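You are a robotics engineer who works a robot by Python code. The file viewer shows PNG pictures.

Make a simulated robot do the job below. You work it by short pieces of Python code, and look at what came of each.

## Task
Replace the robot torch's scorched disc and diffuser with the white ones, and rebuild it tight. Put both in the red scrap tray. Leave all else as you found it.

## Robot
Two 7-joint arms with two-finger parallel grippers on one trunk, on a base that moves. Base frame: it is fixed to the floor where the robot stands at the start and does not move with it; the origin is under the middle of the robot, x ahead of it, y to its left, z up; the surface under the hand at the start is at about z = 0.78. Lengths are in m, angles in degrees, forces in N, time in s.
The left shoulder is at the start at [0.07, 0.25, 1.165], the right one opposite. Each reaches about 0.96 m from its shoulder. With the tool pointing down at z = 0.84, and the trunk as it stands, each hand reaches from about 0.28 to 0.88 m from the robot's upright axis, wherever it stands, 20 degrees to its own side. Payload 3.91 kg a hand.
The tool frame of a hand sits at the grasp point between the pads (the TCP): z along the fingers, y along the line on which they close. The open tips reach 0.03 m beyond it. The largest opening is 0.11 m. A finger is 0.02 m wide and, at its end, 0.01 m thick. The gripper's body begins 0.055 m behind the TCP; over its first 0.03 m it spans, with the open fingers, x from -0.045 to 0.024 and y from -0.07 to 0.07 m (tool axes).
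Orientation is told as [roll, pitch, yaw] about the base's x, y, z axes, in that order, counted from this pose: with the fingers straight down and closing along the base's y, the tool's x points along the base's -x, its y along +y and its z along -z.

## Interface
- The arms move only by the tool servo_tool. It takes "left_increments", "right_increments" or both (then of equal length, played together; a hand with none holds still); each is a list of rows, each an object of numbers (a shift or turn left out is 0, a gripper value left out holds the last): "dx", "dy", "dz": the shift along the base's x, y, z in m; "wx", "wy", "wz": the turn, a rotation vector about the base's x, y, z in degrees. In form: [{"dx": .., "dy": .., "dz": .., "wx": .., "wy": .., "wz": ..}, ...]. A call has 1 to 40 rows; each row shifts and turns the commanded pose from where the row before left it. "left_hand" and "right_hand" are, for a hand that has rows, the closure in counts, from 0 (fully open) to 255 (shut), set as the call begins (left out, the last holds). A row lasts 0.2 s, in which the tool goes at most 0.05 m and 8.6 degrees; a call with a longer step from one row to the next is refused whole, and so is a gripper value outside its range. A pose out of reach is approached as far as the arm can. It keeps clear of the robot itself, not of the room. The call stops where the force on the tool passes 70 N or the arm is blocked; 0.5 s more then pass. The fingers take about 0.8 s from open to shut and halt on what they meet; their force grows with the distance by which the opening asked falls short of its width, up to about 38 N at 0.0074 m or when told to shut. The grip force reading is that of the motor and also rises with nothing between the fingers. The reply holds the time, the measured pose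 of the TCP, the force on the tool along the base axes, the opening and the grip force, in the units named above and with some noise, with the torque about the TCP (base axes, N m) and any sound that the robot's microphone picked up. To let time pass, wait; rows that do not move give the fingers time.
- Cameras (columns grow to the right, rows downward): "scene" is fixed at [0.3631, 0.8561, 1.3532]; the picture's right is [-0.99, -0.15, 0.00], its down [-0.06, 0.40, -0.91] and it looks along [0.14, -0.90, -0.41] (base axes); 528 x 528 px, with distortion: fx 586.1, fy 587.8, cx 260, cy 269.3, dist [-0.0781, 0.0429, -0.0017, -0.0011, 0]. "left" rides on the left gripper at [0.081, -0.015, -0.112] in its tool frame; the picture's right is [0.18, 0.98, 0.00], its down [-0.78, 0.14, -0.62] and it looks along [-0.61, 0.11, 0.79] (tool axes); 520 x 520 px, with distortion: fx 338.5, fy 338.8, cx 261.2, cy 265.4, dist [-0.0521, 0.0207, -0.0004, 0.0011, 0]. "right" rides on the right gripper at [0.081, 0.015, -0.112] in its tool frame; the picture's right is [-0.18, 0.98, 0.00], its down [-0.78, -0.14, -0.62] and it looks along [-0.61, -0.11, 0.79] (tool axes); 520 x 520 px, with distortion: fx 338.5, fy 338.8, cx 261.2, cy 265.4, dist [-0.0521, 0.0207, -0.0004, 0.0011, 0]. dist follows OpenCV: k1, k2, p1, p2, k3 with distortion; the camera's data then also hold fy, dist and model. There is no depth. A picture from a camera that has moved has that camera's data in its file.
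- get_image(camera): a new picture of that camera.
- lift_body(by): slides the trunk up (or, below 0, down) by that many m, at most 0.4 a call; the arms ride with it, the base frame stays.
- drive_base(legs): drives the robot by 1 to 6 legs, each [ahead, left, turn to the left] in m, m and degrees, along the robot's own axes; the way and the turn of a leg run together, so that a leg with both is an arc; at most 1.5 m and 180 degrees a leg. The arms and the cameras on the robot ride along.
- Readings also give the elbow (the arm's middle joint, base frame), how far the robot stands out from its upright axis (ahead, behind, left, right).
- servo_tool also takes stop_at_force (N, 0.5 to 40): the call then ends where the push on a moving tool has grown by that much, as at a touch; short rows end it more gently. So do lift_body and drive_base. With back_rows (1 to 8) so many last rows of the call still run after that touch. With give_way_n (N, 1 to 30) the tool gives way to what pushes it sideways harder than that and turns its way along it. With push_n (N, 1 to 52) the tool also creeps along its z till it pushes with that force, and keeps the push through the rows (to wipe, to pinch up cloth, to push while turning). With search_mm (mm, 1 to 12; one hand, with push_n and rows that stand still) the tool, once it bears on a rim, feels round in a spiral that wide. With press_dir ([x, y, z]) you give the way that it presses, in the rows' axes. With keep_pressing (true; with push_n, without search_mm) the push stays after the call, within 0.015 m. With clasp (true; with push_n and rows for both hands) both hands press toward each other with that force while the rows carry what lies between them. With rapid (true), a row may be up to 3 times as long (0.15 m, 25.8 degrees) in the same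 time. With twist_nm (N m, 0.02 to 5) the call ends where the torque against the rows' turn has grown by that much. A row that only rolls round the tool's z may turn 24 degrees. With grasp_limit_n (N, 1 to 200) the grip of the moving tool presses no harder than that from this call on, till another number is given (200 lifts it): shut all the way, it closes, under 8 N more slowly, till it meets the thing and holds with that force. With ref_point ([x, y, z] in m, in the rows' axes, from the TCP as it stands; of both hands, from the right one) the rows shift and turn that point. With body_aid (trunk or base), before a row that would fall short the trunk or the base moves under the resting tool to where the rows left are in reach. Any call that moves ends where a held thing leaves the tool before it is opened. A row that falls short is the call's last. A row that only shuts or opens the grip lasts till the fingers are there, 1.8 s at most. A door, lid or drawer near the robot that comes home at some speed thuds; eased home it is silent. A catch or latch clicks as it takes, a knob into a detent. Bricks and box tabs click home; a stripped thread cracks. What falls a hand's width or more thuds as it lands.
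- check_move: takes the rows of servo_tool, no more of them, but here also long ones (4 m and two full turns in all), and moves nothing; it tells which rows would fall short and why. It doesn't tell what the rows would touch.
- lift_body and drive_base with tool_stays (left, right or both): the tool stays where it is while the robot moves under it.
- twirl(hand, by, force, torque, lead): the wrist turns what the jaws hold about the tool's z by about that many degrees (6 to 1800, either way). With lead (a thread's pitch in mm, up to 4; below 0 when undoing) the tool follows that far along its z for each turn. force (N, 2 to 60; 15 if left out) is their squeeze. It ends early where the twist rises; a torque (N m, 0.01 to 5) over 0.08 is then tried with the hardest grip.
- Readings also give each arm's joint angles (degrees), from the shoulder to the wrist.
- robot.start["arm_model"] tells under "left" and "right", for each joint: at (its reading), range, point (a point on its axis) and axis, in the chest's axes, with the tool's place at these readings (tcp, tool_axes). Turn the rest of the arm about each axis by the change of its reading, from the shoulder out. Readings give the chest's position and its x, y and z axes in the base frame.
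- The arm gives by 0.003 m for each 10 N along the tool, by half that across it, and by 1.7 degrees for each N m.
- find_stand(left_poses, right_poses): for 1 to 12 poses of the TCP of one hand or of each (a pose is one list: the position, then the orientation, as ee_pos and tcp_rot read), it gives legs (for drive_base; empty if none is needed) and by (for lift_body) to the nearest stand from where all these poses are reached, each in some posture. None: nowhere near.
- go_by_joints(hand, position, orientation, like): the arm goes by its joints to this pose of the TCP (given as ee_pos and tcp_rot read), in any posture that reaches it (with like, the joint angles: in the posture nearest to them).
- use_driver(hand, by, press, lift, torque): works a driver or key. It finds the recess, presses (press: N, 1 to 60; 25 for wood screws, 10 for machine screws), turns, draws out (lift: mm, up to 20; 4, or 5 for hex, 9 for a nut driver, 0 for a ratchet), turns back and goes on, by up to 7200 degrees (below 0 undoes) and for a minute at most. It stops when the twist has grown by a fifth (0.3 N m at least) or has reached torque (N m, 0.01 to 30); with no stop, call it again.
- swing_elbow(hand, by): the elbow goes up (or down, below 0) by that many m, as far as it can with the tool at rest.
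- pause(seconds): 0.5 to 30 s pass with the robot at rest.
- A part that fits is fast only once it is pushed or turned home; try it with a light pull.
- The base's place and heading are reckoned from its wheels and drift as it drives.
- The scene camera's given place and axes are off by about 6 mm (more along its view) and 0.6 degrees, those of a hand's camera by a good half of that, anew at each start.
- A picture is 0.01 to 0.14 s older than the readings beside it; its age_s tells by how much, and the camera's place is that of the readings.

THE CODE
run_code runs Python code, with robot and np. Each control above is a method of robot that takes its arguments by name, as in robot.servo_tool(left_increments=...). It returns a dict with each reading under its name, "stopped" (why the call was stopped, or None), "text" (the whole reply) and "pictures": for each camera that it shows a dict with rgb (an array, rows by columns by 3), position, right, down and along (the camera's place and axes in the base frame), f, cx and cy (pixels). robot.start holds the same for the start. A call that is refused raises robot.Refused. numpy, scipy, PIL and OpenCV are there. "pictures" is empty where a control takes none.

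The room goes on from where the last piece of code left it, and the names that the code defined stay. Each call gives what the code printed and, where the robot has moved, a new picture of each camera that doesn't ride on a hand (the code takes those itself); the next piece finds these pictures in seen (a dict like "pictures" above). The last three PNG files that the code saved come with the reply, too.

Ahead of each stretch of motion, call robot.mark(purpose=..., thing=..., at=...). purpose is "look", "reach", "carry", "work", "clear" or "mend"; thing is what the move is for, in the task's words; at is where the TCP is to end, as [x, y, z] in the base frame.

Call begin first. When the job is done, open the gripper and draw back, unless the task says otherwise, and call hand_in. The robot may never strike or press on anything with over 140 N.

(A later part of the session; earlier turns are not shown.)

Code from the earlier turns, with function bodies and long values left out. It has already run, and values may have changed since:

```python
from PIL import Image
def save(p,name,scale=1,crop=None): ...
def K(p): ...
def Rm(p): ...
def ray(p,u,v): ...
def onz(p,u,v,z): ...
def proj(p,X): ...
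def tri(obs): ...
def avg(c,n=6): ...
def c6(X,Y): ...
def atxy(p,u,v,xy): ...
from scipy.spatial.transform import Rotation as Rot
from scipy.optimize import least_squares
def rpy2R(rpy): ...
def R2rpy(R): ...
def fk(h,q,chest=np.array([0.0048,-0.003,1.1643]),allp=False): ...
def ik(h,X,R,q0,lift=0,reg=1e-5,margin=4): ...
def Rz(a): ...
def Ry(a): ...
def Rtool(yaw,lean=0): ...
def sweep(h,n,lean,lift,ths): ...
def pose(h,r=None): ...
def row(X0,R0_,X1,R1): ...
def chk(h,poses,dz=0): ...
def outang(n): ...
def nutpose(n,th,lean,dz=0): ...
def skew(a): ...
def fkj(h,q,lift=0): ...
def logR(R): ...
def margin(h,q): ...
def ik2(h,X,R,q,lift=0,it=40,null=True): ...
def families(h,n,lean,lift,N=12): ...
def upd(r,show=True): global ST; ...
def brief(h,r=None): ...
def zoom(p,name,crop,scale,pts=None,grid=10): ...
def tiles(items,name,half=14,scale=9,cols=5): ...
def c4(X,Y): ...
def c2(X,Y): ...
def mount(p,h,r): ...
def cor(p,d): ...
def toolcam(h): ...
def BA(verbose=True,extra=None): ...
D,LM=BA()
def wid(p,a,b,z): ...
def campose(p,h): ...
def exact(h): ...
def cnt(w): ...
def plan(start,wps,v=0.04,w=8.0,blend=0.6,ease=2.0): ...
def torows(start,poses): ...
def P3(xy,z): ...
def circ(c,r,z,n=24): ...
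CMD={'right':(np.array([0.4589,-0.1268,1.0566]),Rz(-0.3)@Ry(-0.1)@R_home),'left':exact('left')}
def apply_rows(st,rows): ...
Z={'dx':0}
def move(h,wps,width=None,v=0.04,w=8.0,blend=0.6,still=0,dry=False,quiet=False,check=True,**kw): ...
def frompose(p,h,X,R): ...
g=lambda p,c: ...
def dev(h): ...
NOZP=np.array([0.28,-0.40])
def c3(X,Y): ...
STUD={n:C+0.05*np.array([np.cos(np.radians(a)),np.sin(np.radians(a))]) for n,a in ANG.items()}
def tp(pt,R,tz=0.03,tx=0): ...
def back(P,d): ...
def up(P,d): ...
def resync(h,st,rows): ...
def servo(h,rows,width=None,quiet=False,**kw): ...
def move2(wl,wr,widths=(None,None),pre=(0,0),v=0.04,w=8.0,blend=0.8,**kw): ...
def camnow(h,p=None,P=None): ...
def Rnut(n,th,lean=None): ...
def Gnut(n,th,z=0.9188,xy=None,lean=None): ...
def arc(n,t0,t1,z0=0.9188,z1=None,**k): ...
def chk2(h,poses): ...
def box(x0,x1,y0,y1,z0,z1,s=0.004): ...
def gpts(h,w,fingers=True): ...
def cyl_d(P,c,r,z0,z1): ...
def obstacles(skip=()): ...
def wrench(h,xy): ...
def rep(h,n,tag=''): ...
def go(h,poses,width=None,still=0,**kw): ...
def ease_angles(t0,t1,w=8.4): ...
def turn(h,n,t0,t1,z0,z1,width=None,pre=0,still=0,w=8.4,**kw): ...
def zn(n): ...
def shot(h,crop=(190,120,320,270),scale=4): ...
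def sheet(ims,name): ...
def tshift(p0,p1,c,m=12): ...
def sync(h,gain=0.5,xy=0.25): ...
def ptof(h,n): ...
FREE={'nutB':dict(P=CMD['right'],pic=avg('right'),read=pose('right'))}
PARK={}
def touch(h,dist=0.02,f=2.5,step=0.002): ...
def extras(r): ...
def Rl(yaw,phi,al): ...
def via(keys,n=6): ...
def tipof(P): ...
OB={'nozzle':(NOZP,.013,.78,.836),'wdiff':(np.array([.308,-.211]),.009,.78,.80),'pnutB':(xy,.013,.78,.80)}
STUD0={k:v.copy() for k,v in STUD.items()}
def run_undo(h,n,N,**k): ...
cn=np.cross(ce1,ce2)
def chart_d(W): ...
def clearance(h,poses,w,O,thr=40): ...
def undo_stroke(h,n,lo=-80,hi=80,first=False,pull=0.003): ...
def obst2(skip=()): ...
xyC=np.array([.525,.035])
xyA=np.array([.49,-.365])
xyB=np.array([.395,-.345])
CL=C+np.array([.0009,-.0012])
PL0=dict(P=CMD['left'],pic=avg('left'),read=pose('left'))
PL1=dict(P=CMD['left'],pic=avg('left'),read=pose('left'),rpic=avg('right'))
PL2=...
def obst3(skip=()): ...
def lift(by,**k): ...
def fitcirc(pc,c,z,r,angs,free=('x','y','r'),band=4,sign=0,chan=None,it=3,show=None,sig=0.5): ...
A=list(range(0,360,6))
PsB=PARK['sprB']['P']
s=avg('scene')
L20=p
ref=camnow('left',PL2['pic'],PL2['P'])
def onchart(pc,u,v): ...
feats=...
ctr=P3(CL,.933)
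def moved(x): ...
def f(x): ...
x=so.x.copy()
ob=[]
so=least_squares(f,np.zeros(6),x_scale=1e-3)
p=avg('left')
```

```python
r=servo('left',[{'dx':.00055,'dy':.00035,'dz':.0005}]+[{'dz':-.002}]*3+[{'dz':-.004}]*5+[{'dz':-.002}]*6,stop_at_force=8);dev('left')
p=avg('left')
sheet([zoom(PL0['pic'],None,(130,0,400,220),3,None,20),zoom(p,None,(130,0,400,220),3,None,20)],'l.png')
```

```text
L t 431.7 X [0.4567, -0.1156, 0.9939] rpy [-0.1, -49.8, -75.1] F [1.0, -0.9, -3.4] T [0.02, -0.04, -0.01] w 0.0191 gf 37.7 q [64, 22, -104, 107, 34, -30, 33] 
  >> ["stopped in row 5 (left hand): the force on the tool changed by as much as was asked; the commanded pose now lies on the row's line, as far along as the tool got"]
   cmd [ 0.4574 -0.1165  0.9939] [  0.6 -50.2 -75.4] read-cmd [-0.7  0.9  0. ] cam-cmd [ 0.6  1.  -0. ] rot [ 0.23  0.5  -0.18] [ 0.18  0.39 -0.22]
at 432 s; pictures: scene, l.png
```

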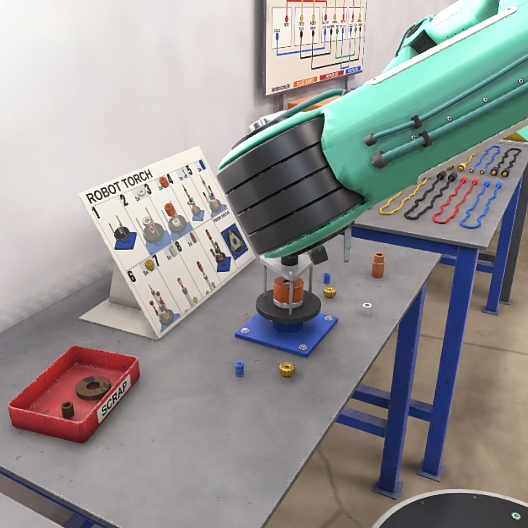

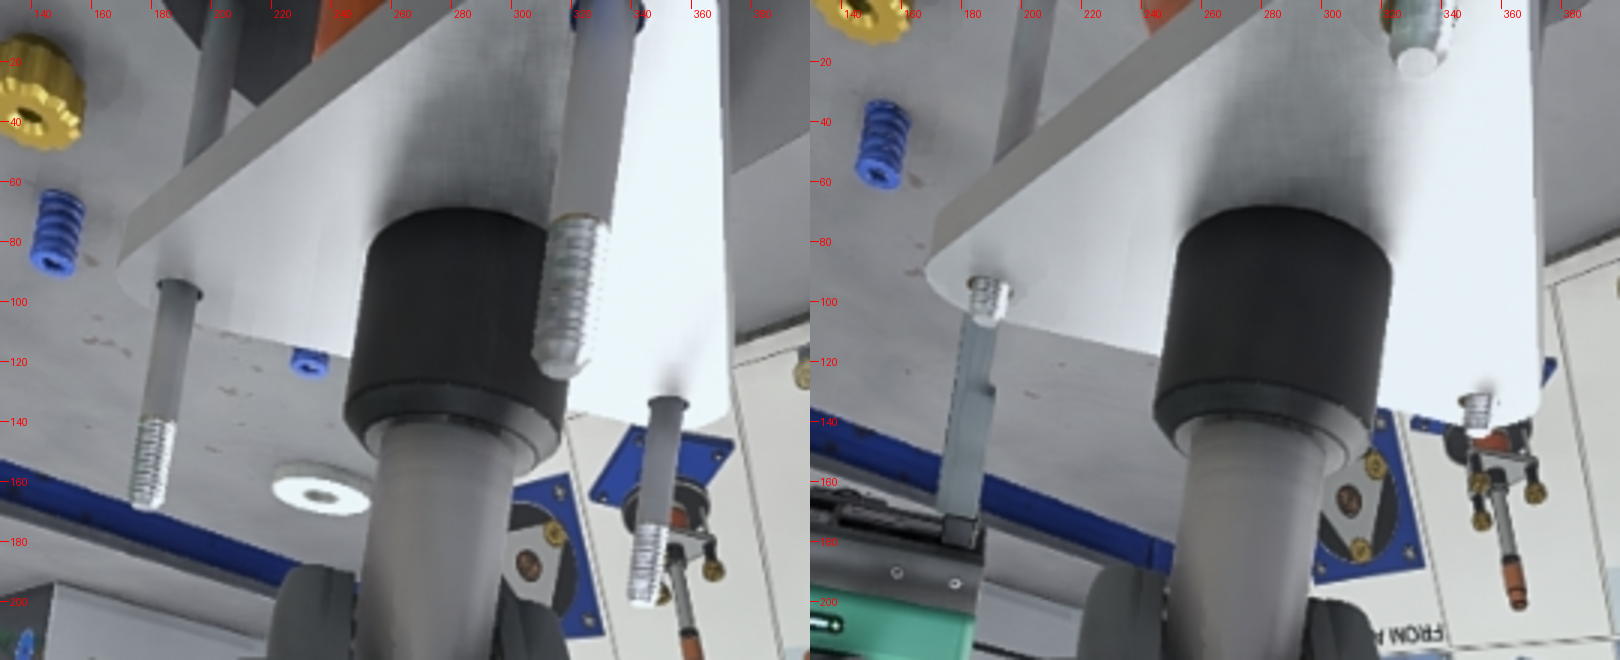

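```python
L22=avg('left',8)
ims=[]
for pp in (PL0['pic'],PL1['pic'],L22):
    ims.append([zoom(pp,None,c,9,None,10) for c in ((172,80,208,116),(314,0,350,36),(334,118,370,154))])
M=Image.new('RGB',(324*3,324*3))
for i,r_ in enumerate(ims):
    for j,im in enumerate(r_): M.paste(im,(j*324,i*324))
M.save('l.png')
def relpose(REF,pic,fe,ctr,m=10,h='left'):
    ref=camnow(h,REF['pic'],REF['P']);ob=[]
    for c,X in fe(ref):
        sh=tshift(REF['pic'],pic,c,m)
        if sh[2]>.85: ob.append((X,sh[:2]))
    def mv(x):
        Rr=Rot.from_rotvec(x[3:]).as_matrix();return (ctr+Rr@(REF['P'][0]-ctr)+x[:3],Rr@REF['P'][1])
    def f(x):
        pc=camnow(h,pic,mv(x));return np.r_[np.ravel([(proj(pc,X)[0]-proj(ref,X)[0]-sh)/.15 for X,sh in ob]),x[:3]/.004,x[3:]/.008]
    so=least_squares(f,np.zeros(6),x_scale=1e-3,loss='soft_l1');print(len(ob),'mm',(so.x[:3]*1e3).round(2),'deg',np.degrees(so.x[3:]).round(2),'res',np.abs(so.fun*.15).max().round(2));return so.x
def fe1(ref):
    o=[((144,28,166,62),P3(xyB,.792)),((15,35,70,110),P3(NOZP,.81))]
    for c in [(305,160,335,188),(348,160,378,205),(385,85,440,130),(420,130,500,210),(440,45,500,105),(380,150,420,205),(400,230,480,280)]:
        o.append((c,onchart(ref,(c[0]+c[2])/2,(c[1]+c[3])/2)))
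    return o
relpose(PL1,L22,fe1,P3(CL,.917),12)
print('plate in hand',tshift(PL1['pic'],L22,(255,60,315,85),6),tshift(PL0['pic'],L22,(255,60,300,85),6),tshift(PL0['pic'],L22,(165,70,180,100),6),tshift(PL0['pic'],L22,(360,120,380,146),6))
```

```text
9 mm [-0.43 -0.93 -4.17] deg [-0.11  0.1  -0.11] res 0.28
plate in hand [ 0.19 -0.66  0.99] [ 0.02 -0.63  0.99] [ 2.05 -2.83  0.89] [ 0.72 -2.17  0.69]
at 432 s; pictures: l.png
```

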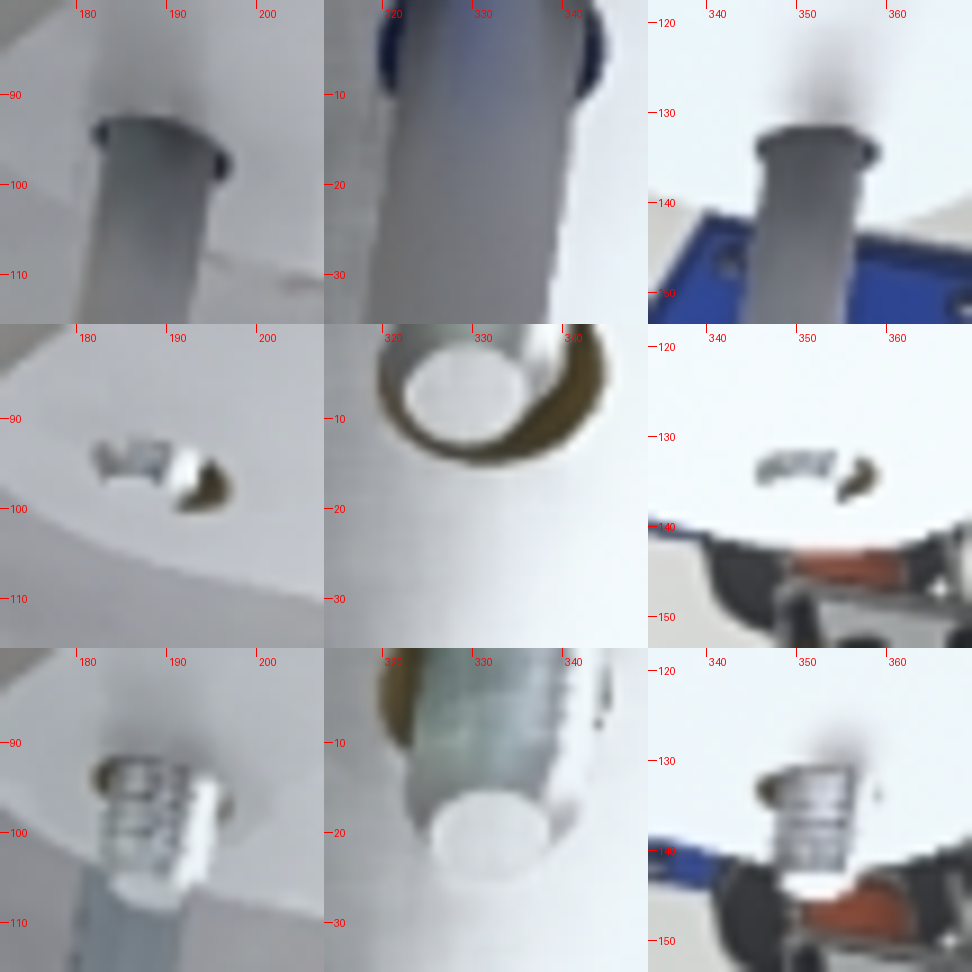

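```python
servo('left',[{'dz':.0012},{'dx':.0002,'dy':.0008},Z],quiet=True);brief('left')
L23=avg('left');x=relpose(PL1,L23,fe1,P3(CL,.917),12)
sheet([zoom(L23,None,c,9,None,10) for c in ((172,80,208,116),(314,0,350,36),(334,118,370,154))],'l.png')
```

```text
L t 432.5 X [0.4576, -0.116, 0.993] rpy [-0.2, -49.9, -75.0] F [0.3, -0.5, -4.1] T [0.05, 0.05, 0.01] w 0.0191 gf 37.3 q [64, 22, -104, 107, 34, -30, 33] 
9 mm [ 0.09 -0.09 -3.34] deg [-0.2   0.14 -0.06] res 0.23
at 433 s; pictures: scene, l.png
```

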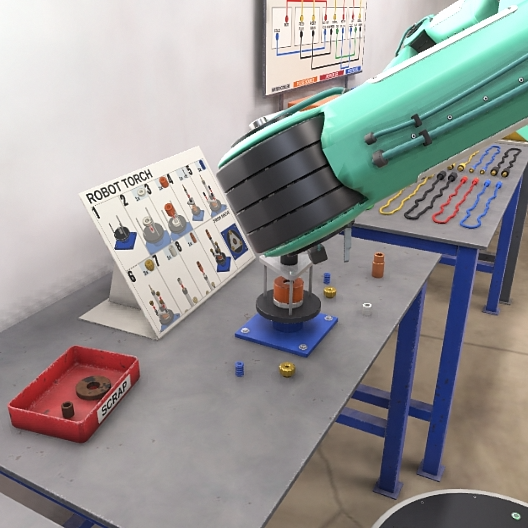

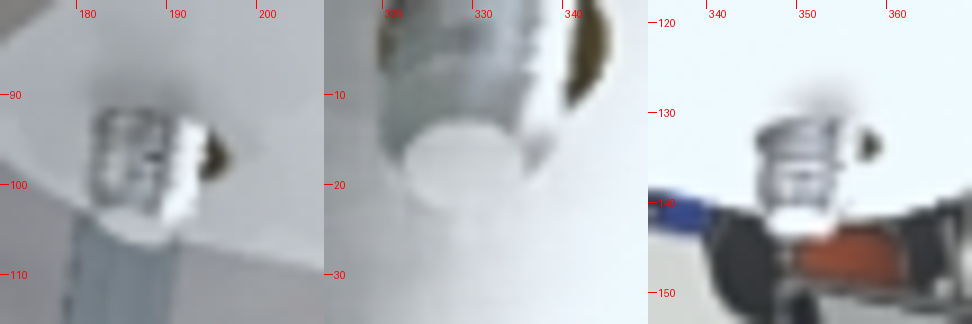

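```python
r=servo('left',[{'dx':-.0003,'dy':-.0001}]+[{'dz':-.002}]*3+[{'dz':-.004}]*5+[{'dz':-.002}]*6,stop_at_force=8);dev('left')
p=avg('left');L24=p
sheet([zoom(PL0['pic'],None,(130,0,400,220),3,None,20),zoom(p,None,(130,0,400,220),3,None,20)],'l.png')
sheet([zoom(p,None,c,9,None,10) for c in ((172,80,208,116),(314,0,350,36),(334,118,370,154))],'a.png')
```

```text
L t 436.0 X [0.4558, -0.1149, 0.9634] rpy [-0.1, -49.9, -75.0] F [1.0, 0.8, -3.3] T [0.02, -0.06, 0.01] w 0.0191 gf 38.2 q [61, 22, -104, 104, 32, -28, 32] 
  >> ["stopped in row 15 (left hand): the force on the tool changed by as much as was asked; the commanded pose now lies on the row's line, as far along as the tool got"]
   cmd [ 0.4573 -0.1158  0.9632] [  0.6 -50.2 -75.4] read-cmd [-1.5  0.9  0.2] cam-cmd [-0.4  1.4 -0.2] rot [ 0.13  0.48 -0.08] [-0.03  0.47 -0.09]
at 436 s; pictures: scene, l.png, a.png
```

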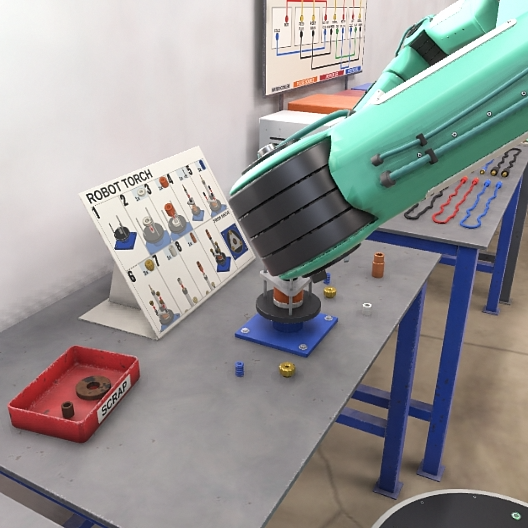

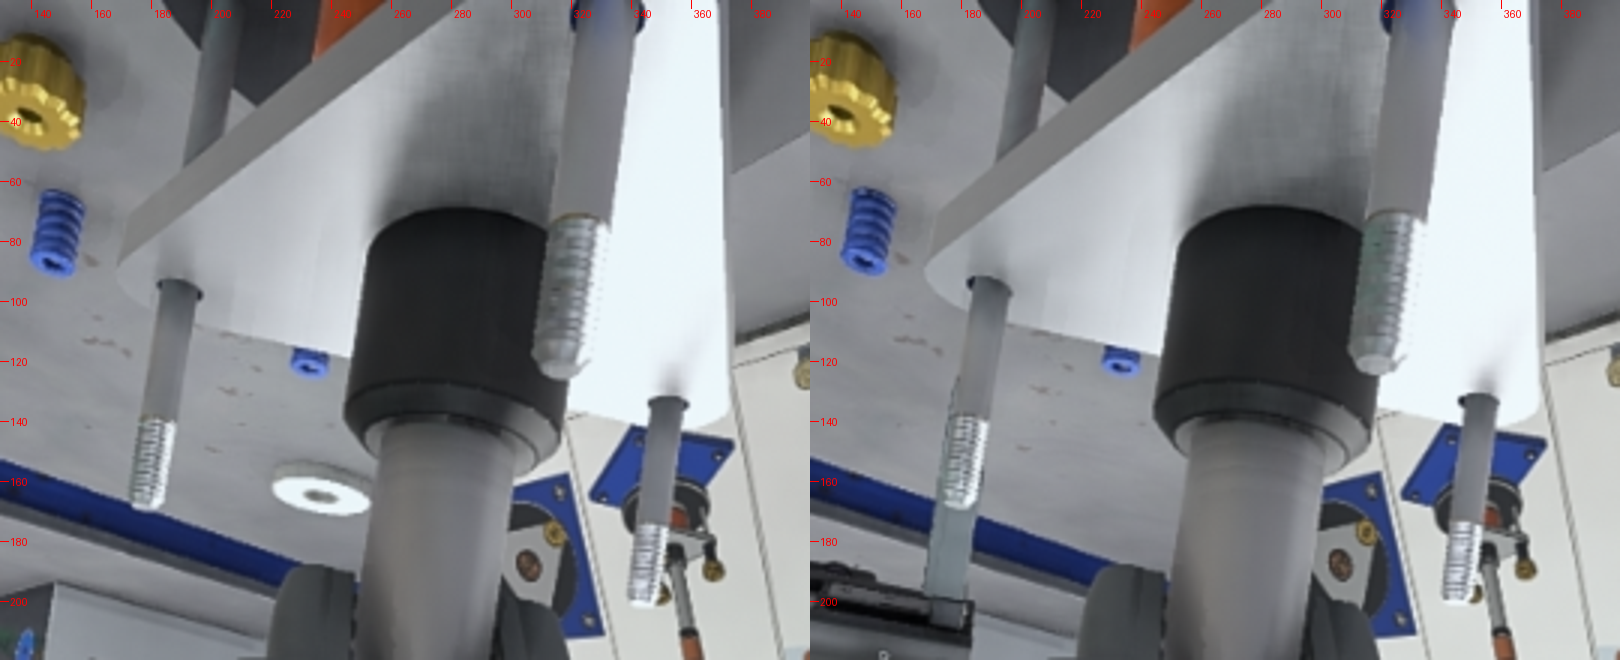

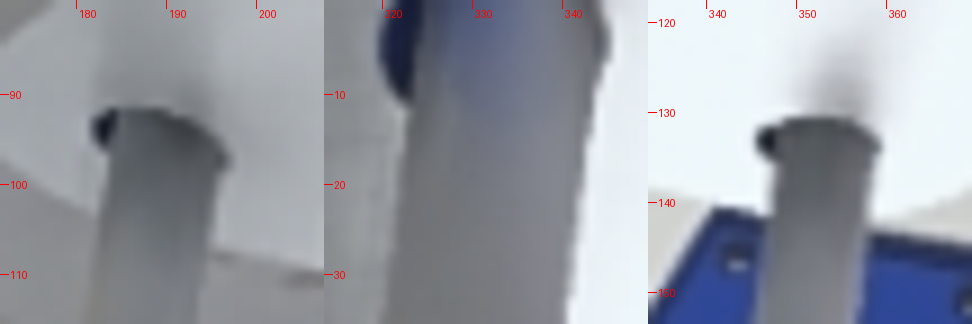

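```python
PsC=PARK['sprC']['P'];HsC=back(PsC,0.04)
robot.mark(purpose='reach',thing='springs of the torch',at=PsC[0].tolist())
wl=[(*back(CMD['left'],0.04),0.015),tp([.47,.01,.97],Rtool(-68,-43)),tp([.505,.05,.89],PsC[1]),(*HsC,0.025)]
pl=plan(CMD['left'],wl,.035);print(clearance('left',pl,.034,obst2(['sprA','sprB','sprC'])))
servo('left',[Z]*2+torows(CMD['left'],pl),width=0.034);dev('left')
pL=avg('left');pR=avg('right');pcL=camnow('left',pL);pcR=camnow('right',pR)
fB=fitcirc(pcR,xyB,.802,.0075,A,free=('x','y','r'),chan=(-1,0,1),sign=-1);print(fB,xyB)
zoom(pL,'l.png',(200,80,340,260),5,proj(pcL,circ(xyC,.0075,.802,12)+circ(xyC,.0075,.78,12)),20)
zoom(pR,'r.png',(200,160,320,280),5,proj(pcR,circ(xyB,.0075,.802,12)),20)
```

```text
{'tube': 6.8, 'hub': 24.4, 'collar': 23.8, 'tip': 27.4, 'studA': 26.5, 'studB': 25.0, 'studC': 36.1, 'pnutC': 38.1, 'psprC': 26.0, 'table': 36.5}
L t 439.8 X [0.5049, 0.0687, 0.8454] rpy [-0.4, -34.7, -59.6] F [-0.8, 0.0, -0.1] T [0.0, -0.01, 0.0] w 0.0342 gf 0.1 q [59, 35, -109, 96, 35, -27, 32] 
   cmd [0.5062 0.0676 0.8468] [ -0. -35. -60.] read-cmd [-1.3  1.1 -1.4] cam-cmd [-0.8  3.  -2. ] rot [0.09 0.43 0.17] [-0.    0.39  0.1 ]
(array([ 0.3954, -0.344 ,  0.802 ,  0.0077]), 0.18) [ 0.395 -0.345]
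at 440 s; pictures: scene, l.png, r.png
```

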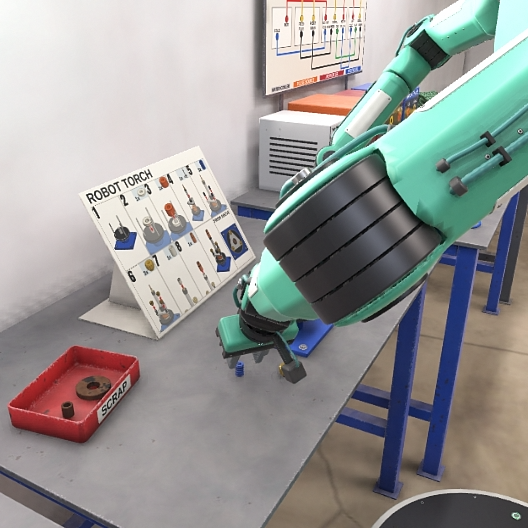

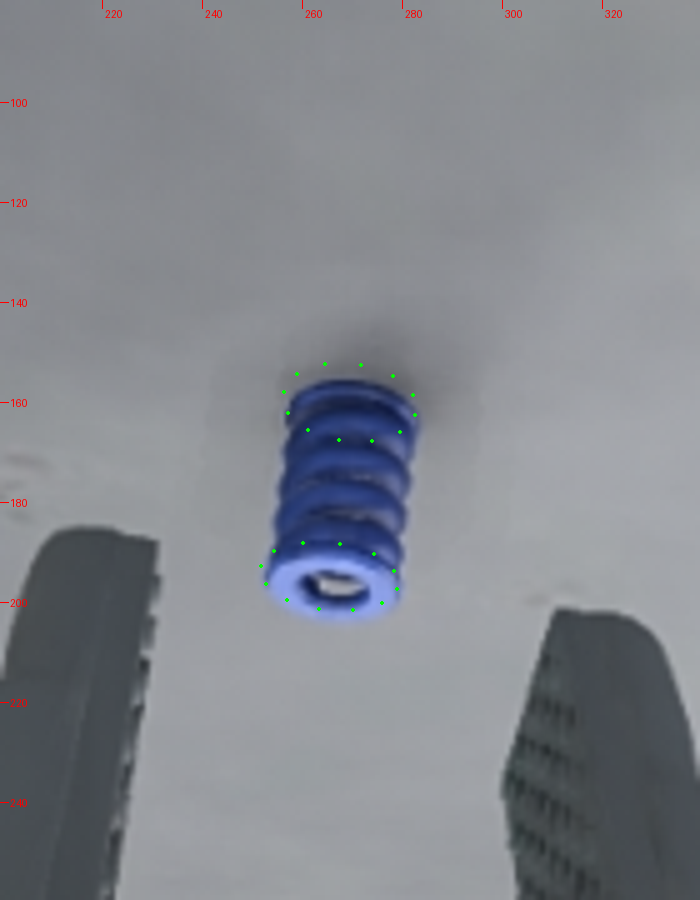

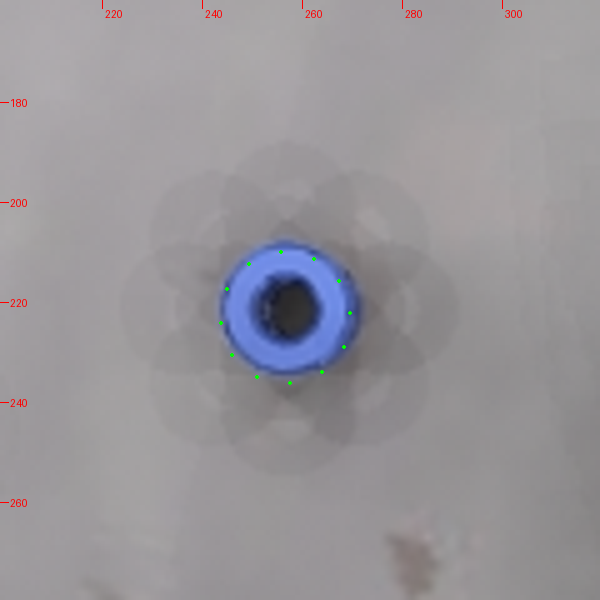

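```python
CMD['left']=up(CMD['left'],-0.0013)
move2([(*up(PsC,.0003),0.014)],[(*(PsB[0]+np.array([.0002,.0004,.0005]),PsB[1]),0.014)],widths=(None,0.03),pre=(0,1))
r=upd(robot.servo_tool(left_increments=[Z]*6,right_increments=[Z]*6,left_hand=255,right_hand=255,grasp_limit_n=12));brief('left');brief('right')
pL=avg('left');pR=avg('right')
print('L',tshift(PARK['sprC']['pic'],pL,(254,184,284,244),8),'R',tshift(PARK['sprB']['pic'],pR,(231,204,261,238),8))
sheet([zoom(q,None,(230,160,310,260),4,None,20) for q in (PARK['sprC']['pic'],pL)]+[zoom(q,None,(210,170,290,270),4,None,20) for q in (PARK['sprB']['pic'],pR)],'l.png')
```

```text
L t 441.7 X [0.5159, 0.0498, 0.815] rpy [-0.4, -34.7, -59.6] F [-0.4, -0.2, 0.4] T [0.0, 0.01, -0.01] w 0.0342 gf 0.0 q [56, 30, -109, 89, 36, -24, 31] 
   cmd [0.5176 0.0478 0.8143] [ -0. -35. -60.] read-cmd [-1.7  2.   0.7] cam-cmd [-0.1  2.1  0.8] rot [0.09 0.43 0.17] [-0.02  0.28  0.16]
R t 441.7 X [0.3957, -0.3579, 0.8156] rpy [-0.3, 31.9, -85.4] F [0.0, 0.3, 0.1] T [0.0, 0.04, 0.01] w 0.0306 gf 0.1 q [44, 65, -96, 92, 111, -35, 86] 
   cmd [ 0.3964 -0.3579  0.8158] [ -0.  32. -85.] read-cmd [-0.7  0.  -0.2] cam-cmd [-1.5  0.7 -0.6] rot [-0.12  0.25 -0.24] [-0.03  0.26 -0.2 ]
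L t 444.4 X [0.516, 0.0496, 0.8153] rpy [-0.4, -34.7, -59.8] F [-0.3, -0.6, 0.2] T [0.0, 0.02, 0.01] w 0.0135 gf 10.6 q [56, 30, -109, 89, 36, -24, 31] 
R t 444.4 X [0.3955, -0.3578, 0.8159] rpy [-0.3, 31.9, -85.4] F [0.1, 0.7, 0.2] T [0.01, 0.01, 0.02] w 0.0137 gf 10.5 q [44, 65, -96, 92, 111, -35, 86] 
L [ 0.07 -0.8   0.99] R [-0.07  0.19  0.98]
at 444 s; pictures: scene, l.png
```

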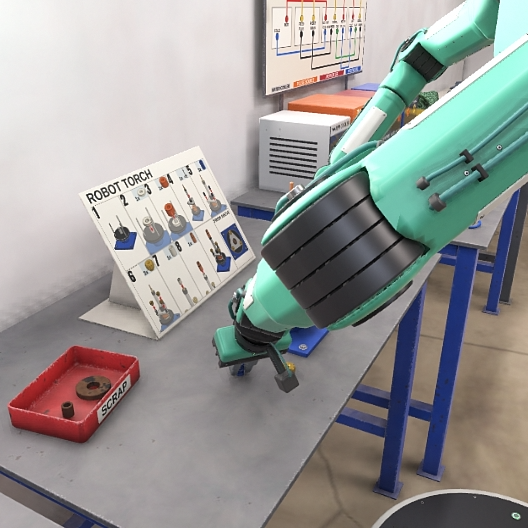

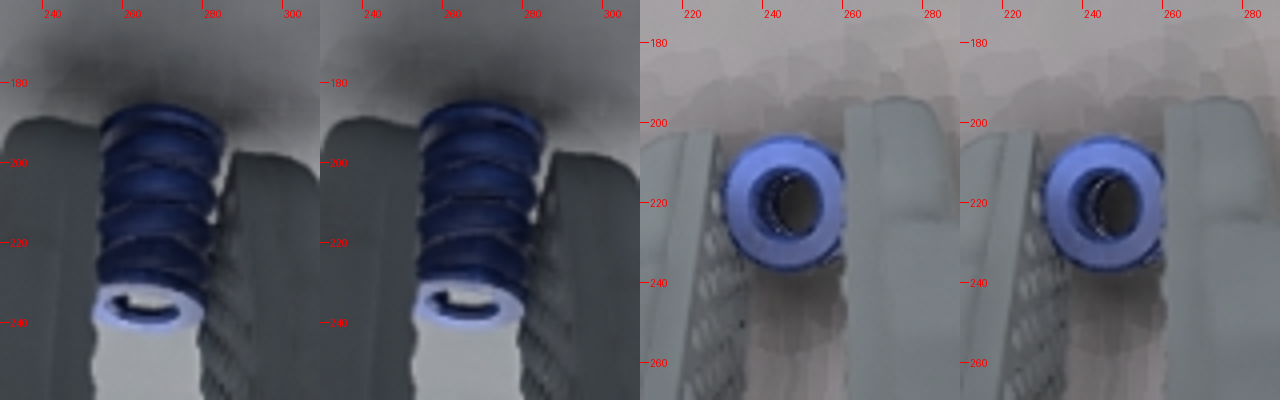

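```python
for k in ('psprB','psprC'): OB.pop(k)
robot.mark(purpose='carry',thing='springs of the torch',at=FREE['sprC']['P'][0].tolist())
HZ=0.042
wl=[(*up(CMD['left'],0.03),0.02),Gnut('C',20,.94,[.495,.0]),up(FREE['sprC']['P'],HZ+.016),(*up(FREE['sprC']['P'],HZ),0.008)]
wr=[(*up(CMD['right'],0.03),0.02),Gnut('B',55,.94,[.405,-.27],32),up(FREE['sprB']['P'],HZ+.016),(*up(FREE['sprB']['P'],HZ),0.008)]
move2(wl,wr,v=0.035,blend=0.6)
pL=avg('left');pR=avg('right');pcL=camnow('left',pL);pcR=camnow('right',pR)
zoom(pL,'l.png',(190,60,350,260),5,proj(pcL,circ(STUD['C'],.002,.927,8)+circ(STUD['C'],.003,.912,8)+circ(STUD['C'],.003,.889,8)),20)
zoom(pR,'r.png',(210,180,290,260),10,proj(pcR,circ(STUD['B'],.002,.927,8)),20)
```

```text
L t 447.4 X [0.4445, -0.0642, 0.9652] rpy [-0.4, -34.7, -59.8] F [1.3, 0.1, -0.3] T [-0.03, 0.01, 0.0] w 0.0135 gf 10.6 q [62, 23, -104, 112, 32, -51, 46] 
   cmd [ 0.4449 -0.0651  0.9653] [ -0. -35. -60.] read-cmd [-0.4  0.9 -0.1] cam-cmd [-0.4  2.   1.5] rot [ 0.09  0.43 -0.03] [-0.02  0.26  0.16]
R t 447.4 X [0.4216, -0.171, 0.9651] rpy [-0.3, 31.9, -85.4] F [0.1, 0.7, 0.0] T [0.01, 0.01, 0.02] w 0.0137 gf 11.8 q [60, 57, -98, 116, 82, -43, 138] 
   cmd [ 0.423  -0.1718  0.966 ] [ -0.  32. -85.] read-cmd [-1.4  0.8 -0.9] cam-cmd [-2.9 -0.7 -1.6] rot [-0.12  0.25 -0.24] [-0.09  0.28 -0.15]
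at 447 s; pictures: scene, l.png, r.png
```

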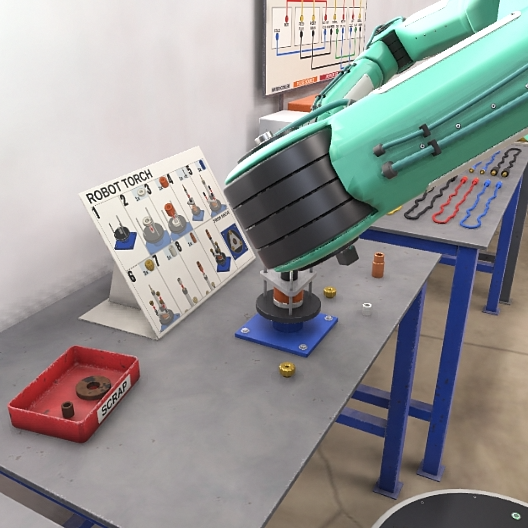

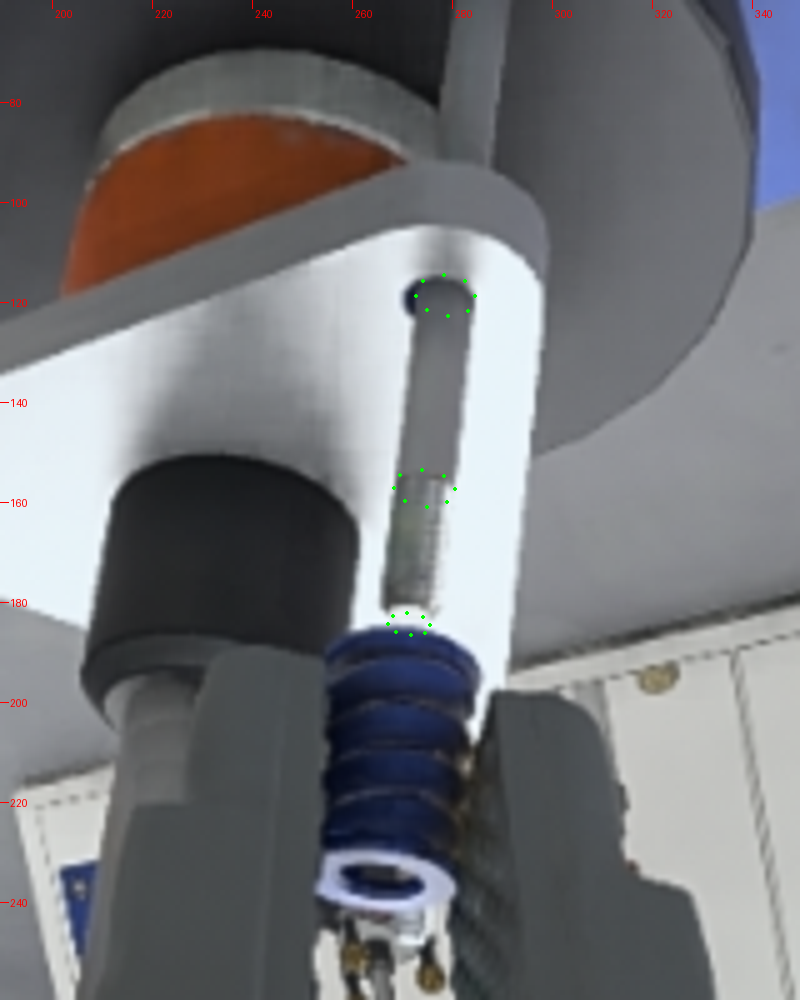

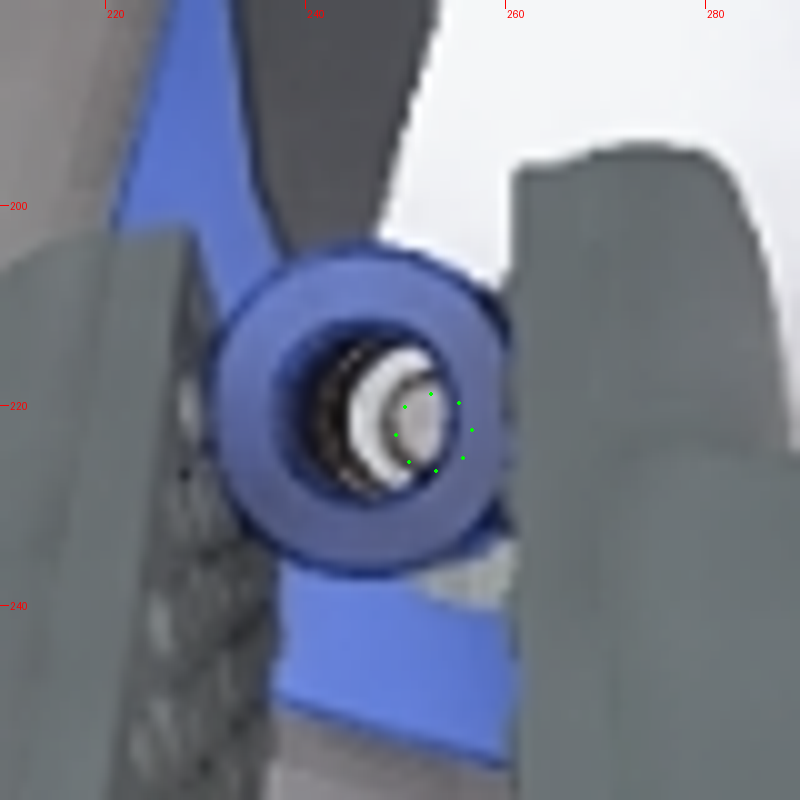

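```python
dn=[{'dz':-.003}]*3+[{'dz':-.004}]*7+[{'dz':-.002}]*5
servo('right',dn,stop_at_force=3);print('z',CMD['right'][0][2],FREE['sprB']['P'][0][2])
servo('left',dn,stop_at_force=3);print('z',CMD['left'][0][2],FREE['sprC']['P'][0][2])
pL=avg('left');pR=avg('right')
sheet([zoom(q,None,(230,150,310,280),4,None,20) for q in (FREE['sprC']['pic'],pL)]+[zoom(q,None,(210,150,290,280),4,None,20) for q in (FREE['sprB']['pic'],pR)],'l.png')
```

```text
R t 450.7 X [0.422, -0.1715, 0.9246] rpy [-0.3, 31.9, -85.4] F [0.5, -0.4, -0.7] T [0.0, 0.02, -0.02] w 0.0137 gf 11.0 q [57, 55, -98, 112, 81, -40, 136] 
  >> ["stopped in row 14 (right hand): the force on the tool changed by as much as was asked; the commanded pose now lies on the row's line, as far along as the tool got"]
z 0.9245812006773924 0.9240312006773924
L t 454.0 X [0.4435, -0.0653, 0.9247] rpy [-0.4, -34.7, -59.8] F [-0.1, -0.4, 0.2] T [0.0, 0.02, 0.0] w 0.0135 gf 11.0 q [58, 23, -104, 107, 29, -48, 45] 
  >> ["stopped in row 14 (left hand): the force on the tool changed by as much as was asked; the commanded pose now lies on the row's line, as far along as the tool got"]
z 0.9246452906377229 0.923295290637723
at 454 s; pictures: scene, l.png
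```

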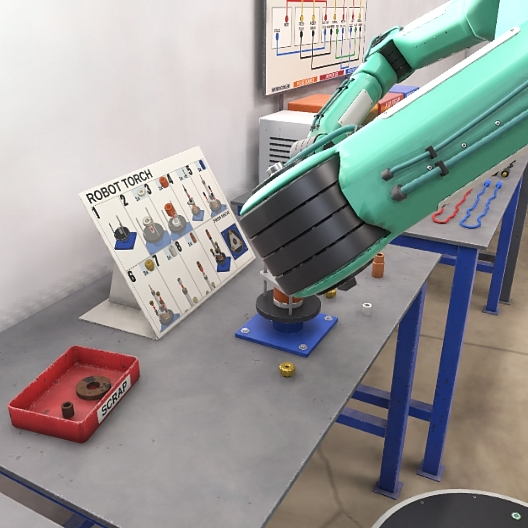

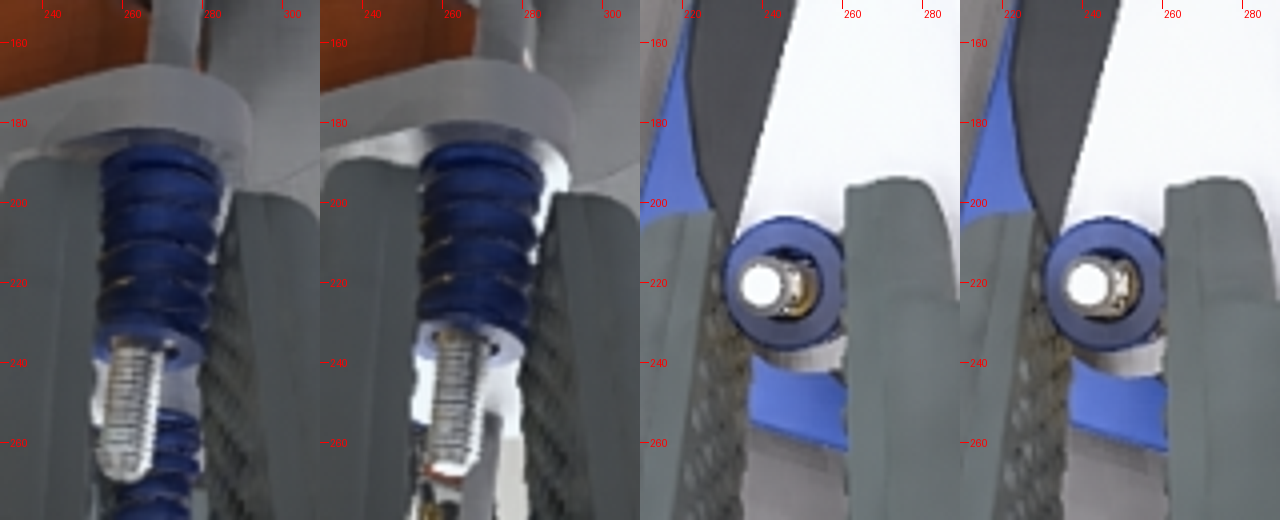

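```python
PsA=PARK['sprA']['P'];HsA=up(PsA,0.04);PnC=PARK['nutC']['P'];HnC=back(PnC,0.04)
robot.mark(purpose='reach',thing='third spring of the torch',at=PsA[0].tolist())
wr=[(*back(CMD['right'],0.045),0.015),Gnut('B',70,.92,[.45,-.28],lean=32),up(PsA,.085),(*HsA,0.022)]
wl=[(*back(CMD['left'],0.045),0.015),Gnut('C',35,.91,[.43,.015]),(*HnC,0.022)]
print(clearance('left',plan(CMD['left'],wl),.038,obst2()),clearance('right',plan(CMD['right'],wr),.03,obst2()))
move2(wl,wr,widths=(0.038,0.03),pre=(2,2),v=0.035)
pL=avg('left');pR=avg('right');pcL=camnow('left',pL);pcR=camnow('right',pR)
fA=fitcirc(pcR,xyA,.802,.0075,A,free=('x','y','r'),chan=(-1,0,1),sign=-1);print(fA,xyA)
zoom(pL,'l.png',(200,80,340,260),5,proj(pcL,circ(PARK['nutC']['xy'],.013,.798,12)),20)
zoom(pR,'r.png',(200,160,320,280),5,proj(pcR,circ(xyA,.0075,.802,12)),20)
```

```text
{'tube': 27.1, 'hub': 21.1, 'plate': 8.0, 'sprC': 11.2, 'studC': 16.0, 'pnutC': 25.7, 'table': 35.5} {'tube': 15.2, 'hub': 9.2, 'tip': 6.1, 'plate': 7.7, 'sprB': 7.2, 'studB': 12.0, 'psprA': 21.9}
L t 457.8 X [0.4098, 0.0449, 0.8451] rpy [-0.4, -34.8, -29.7] F [0.4, 0.0, 0.1] T [0.04, 0.02, 0.0] w 0.0375 gf 0.0 q [40, 33, -99, 110, 2, -59, 72] 
   cmd [0.4124 0.0438 0.8458] [ -0. -35. -30.] read-cmd [-2.6  1.1 -0.7] cam-cmd [-1.2  2.2 -0.1] rot [-0.18  0.34  0.07] [-0.01  0.29 -0.06]
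R t 457.8 X [0.4987, -0.3734, 0.8538] rpy [-0.1, 32.2, -40.4] F [0.5, 0.1, -0.5] T [0.0, -0.01, -0.01] w 0.0307 gf 0.1 q [56, 51, -94, 71, 108, -72, 51] 
   cmd [ 0.5002 -0.3736  0.8551] [ -0.  32. -40.] read-cmd [-1.5  0.2 -1.3] cam-cmd [-1.6 -1.1  0.6] rot [ 0.06  0.21 -0.35] [ 0.09  0.24 -0.3 ]
(array([ 0.4917, -0.3645,  0.802 ,  0.0076]), 0.2) [ 0.49  -0.365]
at 458 s; pictures: scene, l.png, r.png
```

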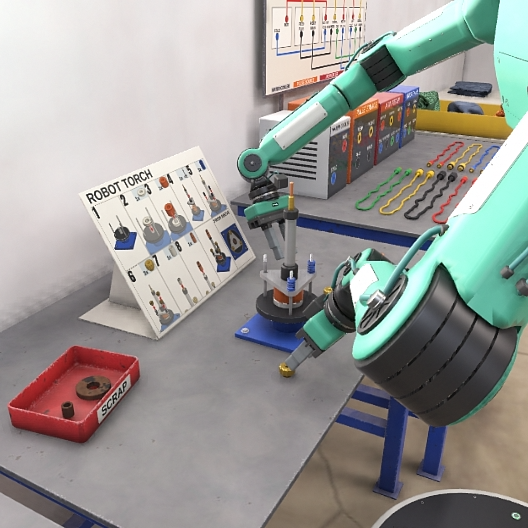

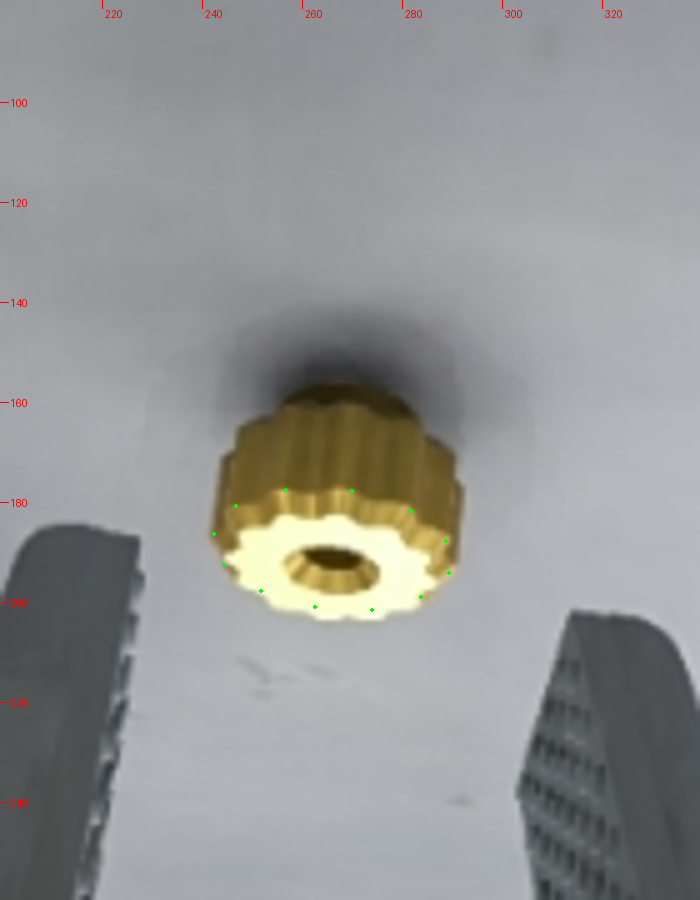

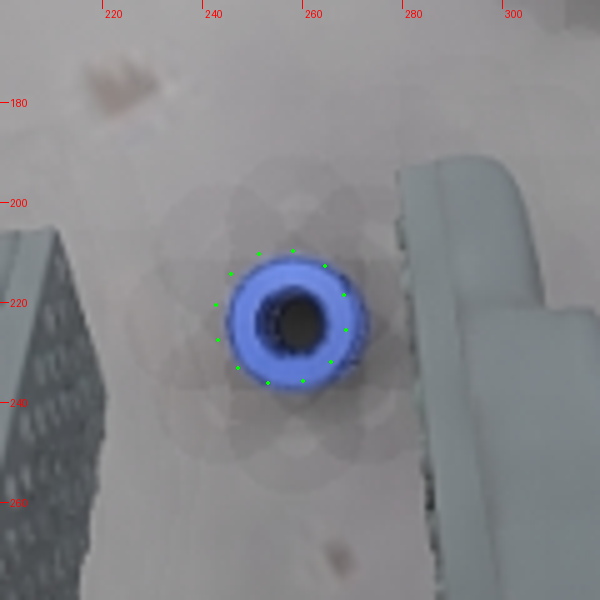

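```python
CMD['right']=(CMD['right'][0]+np.array([-.0013,-.0003,-.0004]),CMD['right'][1])
move('right',[(*(PsA[0]+np.array([.0002,.0002,.0003]),PsA[1]),0.014)])
servo('right',[Z]*5,width=0,grasp_limit_n=12)
pR=avg('right');sh=tshift(PARK['sprA']['pic'],pR,(231,204,261,238),8);print(sh);assert np.abs(sh[:2]).max()<2.5
OB.pop('psprA')
robot.mark(purpose='carry',thing='third spring of the torch',at=FREE['sprA']['P'][0].tolist())
wr=[(*up(CMD['right'],0.03),0.02),Gnut('A',-20,.94,[.505,-.28]),up(FREE['sprA']['P'],HZ+.016),(*up(FREE['sprA']['P'],HZ),0.008)]
move('right',wr,v=0.035)
pR=avg('right');pcR=camnow('right',pR)
zoom(pR,'r.png',(210,180,290,260),10,proj(pcR,circ(STUD['A'],.002,.927,8)),20)
```

```text
R t 459.2 X [0.5006, -0.372, 0.8146] rpy [-0.1, 32.2, -40.5] F [0.5, -0.5, -0.6] T [0.0, 0.0, 0.01] w 0.0307 gf 0.1 q [54, 47, -95, 64, 109, -70, 48] 
   cmd [ 0.5004 -0.3734  0.8154] [ -0.  32. -40.] read-cmd [ 0.2  1.4 -0.8] cam-cmd [-0.7 -1.2 -0.1] rot [ 0.06  0.21 -0.45] [-0.01  0.21 -0.32]
R t 461.5 X [0.5005, -0.3718, 0.8147] rpy [0.0, 32.1, -40.5] F [0.3, 0.4, 1.1] T [-0.02, 0.0, 0.01] w 0.0142 gf 9.9 q [54, 47, -95, 64, 109, -70, 48] 
[-0.08 -0.94  0.98]
R t 464.6 X [0.5164, -0.1506, 0.9651] rpy [0.0, 32.2, -40.6] F [-0.1, 0.5, 0.0] T [-0.02, 0.0, 0.01] w 0.0142 gf 10.9 q [66, 39, -94, 88, 105, -72, 83] 
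   cmd [ 0.5162 -0.1517  0.966 ] [ -0.  32. -40.] read-cmd [ 0.2  1.1 -0.9] cam-cmd [-1.  -0.4  0. ] rot [ 0.13  0.15 -0.6 ] [-0.03  0.05 -0.4 ]
at 465 s; pictures: scene, r.png
```

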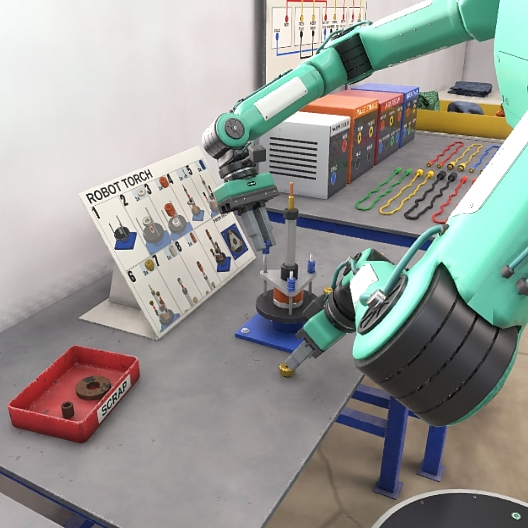

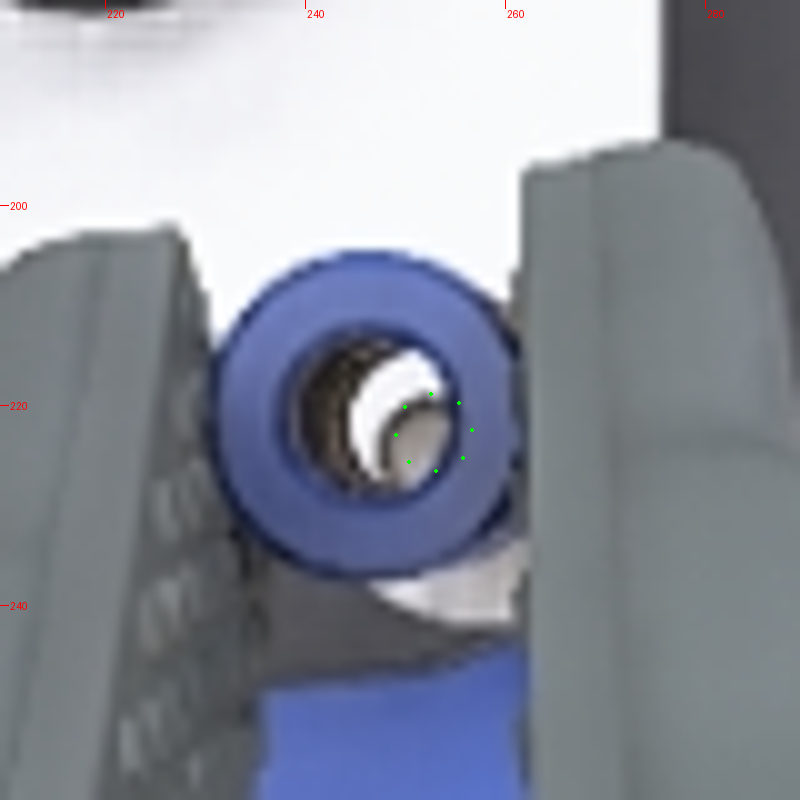

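```python
d=onz(pcR,252.9,224.2,.927)-onz(pcR,253.3,221.6,.927);print(d)
servo('right',[{'dx':d[0],'dy':d[1],'dz':-.001}]+dn,stop_at_force=3);print('z',CMD['right'][0][2],FREE['sprA']['P'][0][2])
DA=d[:2].copy()
pR=avg('right')
sheet([zoom(q,None,(210,170,290,270),6,None,20) for q in (FREE['sprA']['pic'],pR)],'r.png')
```

```text
[ 0.0007 -0.0012  0.    ]
R t 468.0 X [0.5171, -0.1523, 0.9255] rpy [-0.1, 32.1, -40.4] F [0.0, 0.2, 0.1] T [0.0, 0.01, 0.01] w 0.0142 gf 11.1 q [63, 37, -94, 84, 104, -70, 80] 
  >> ["stopped in row 15 (right hand): the force on the tool changed by as much as was asked; the commanded pose now lies on the row's line, as far along as the tool got"]
z 0.9248812006773923 0.9240312006773924
at 468 s; pictures: scene, r.png
```

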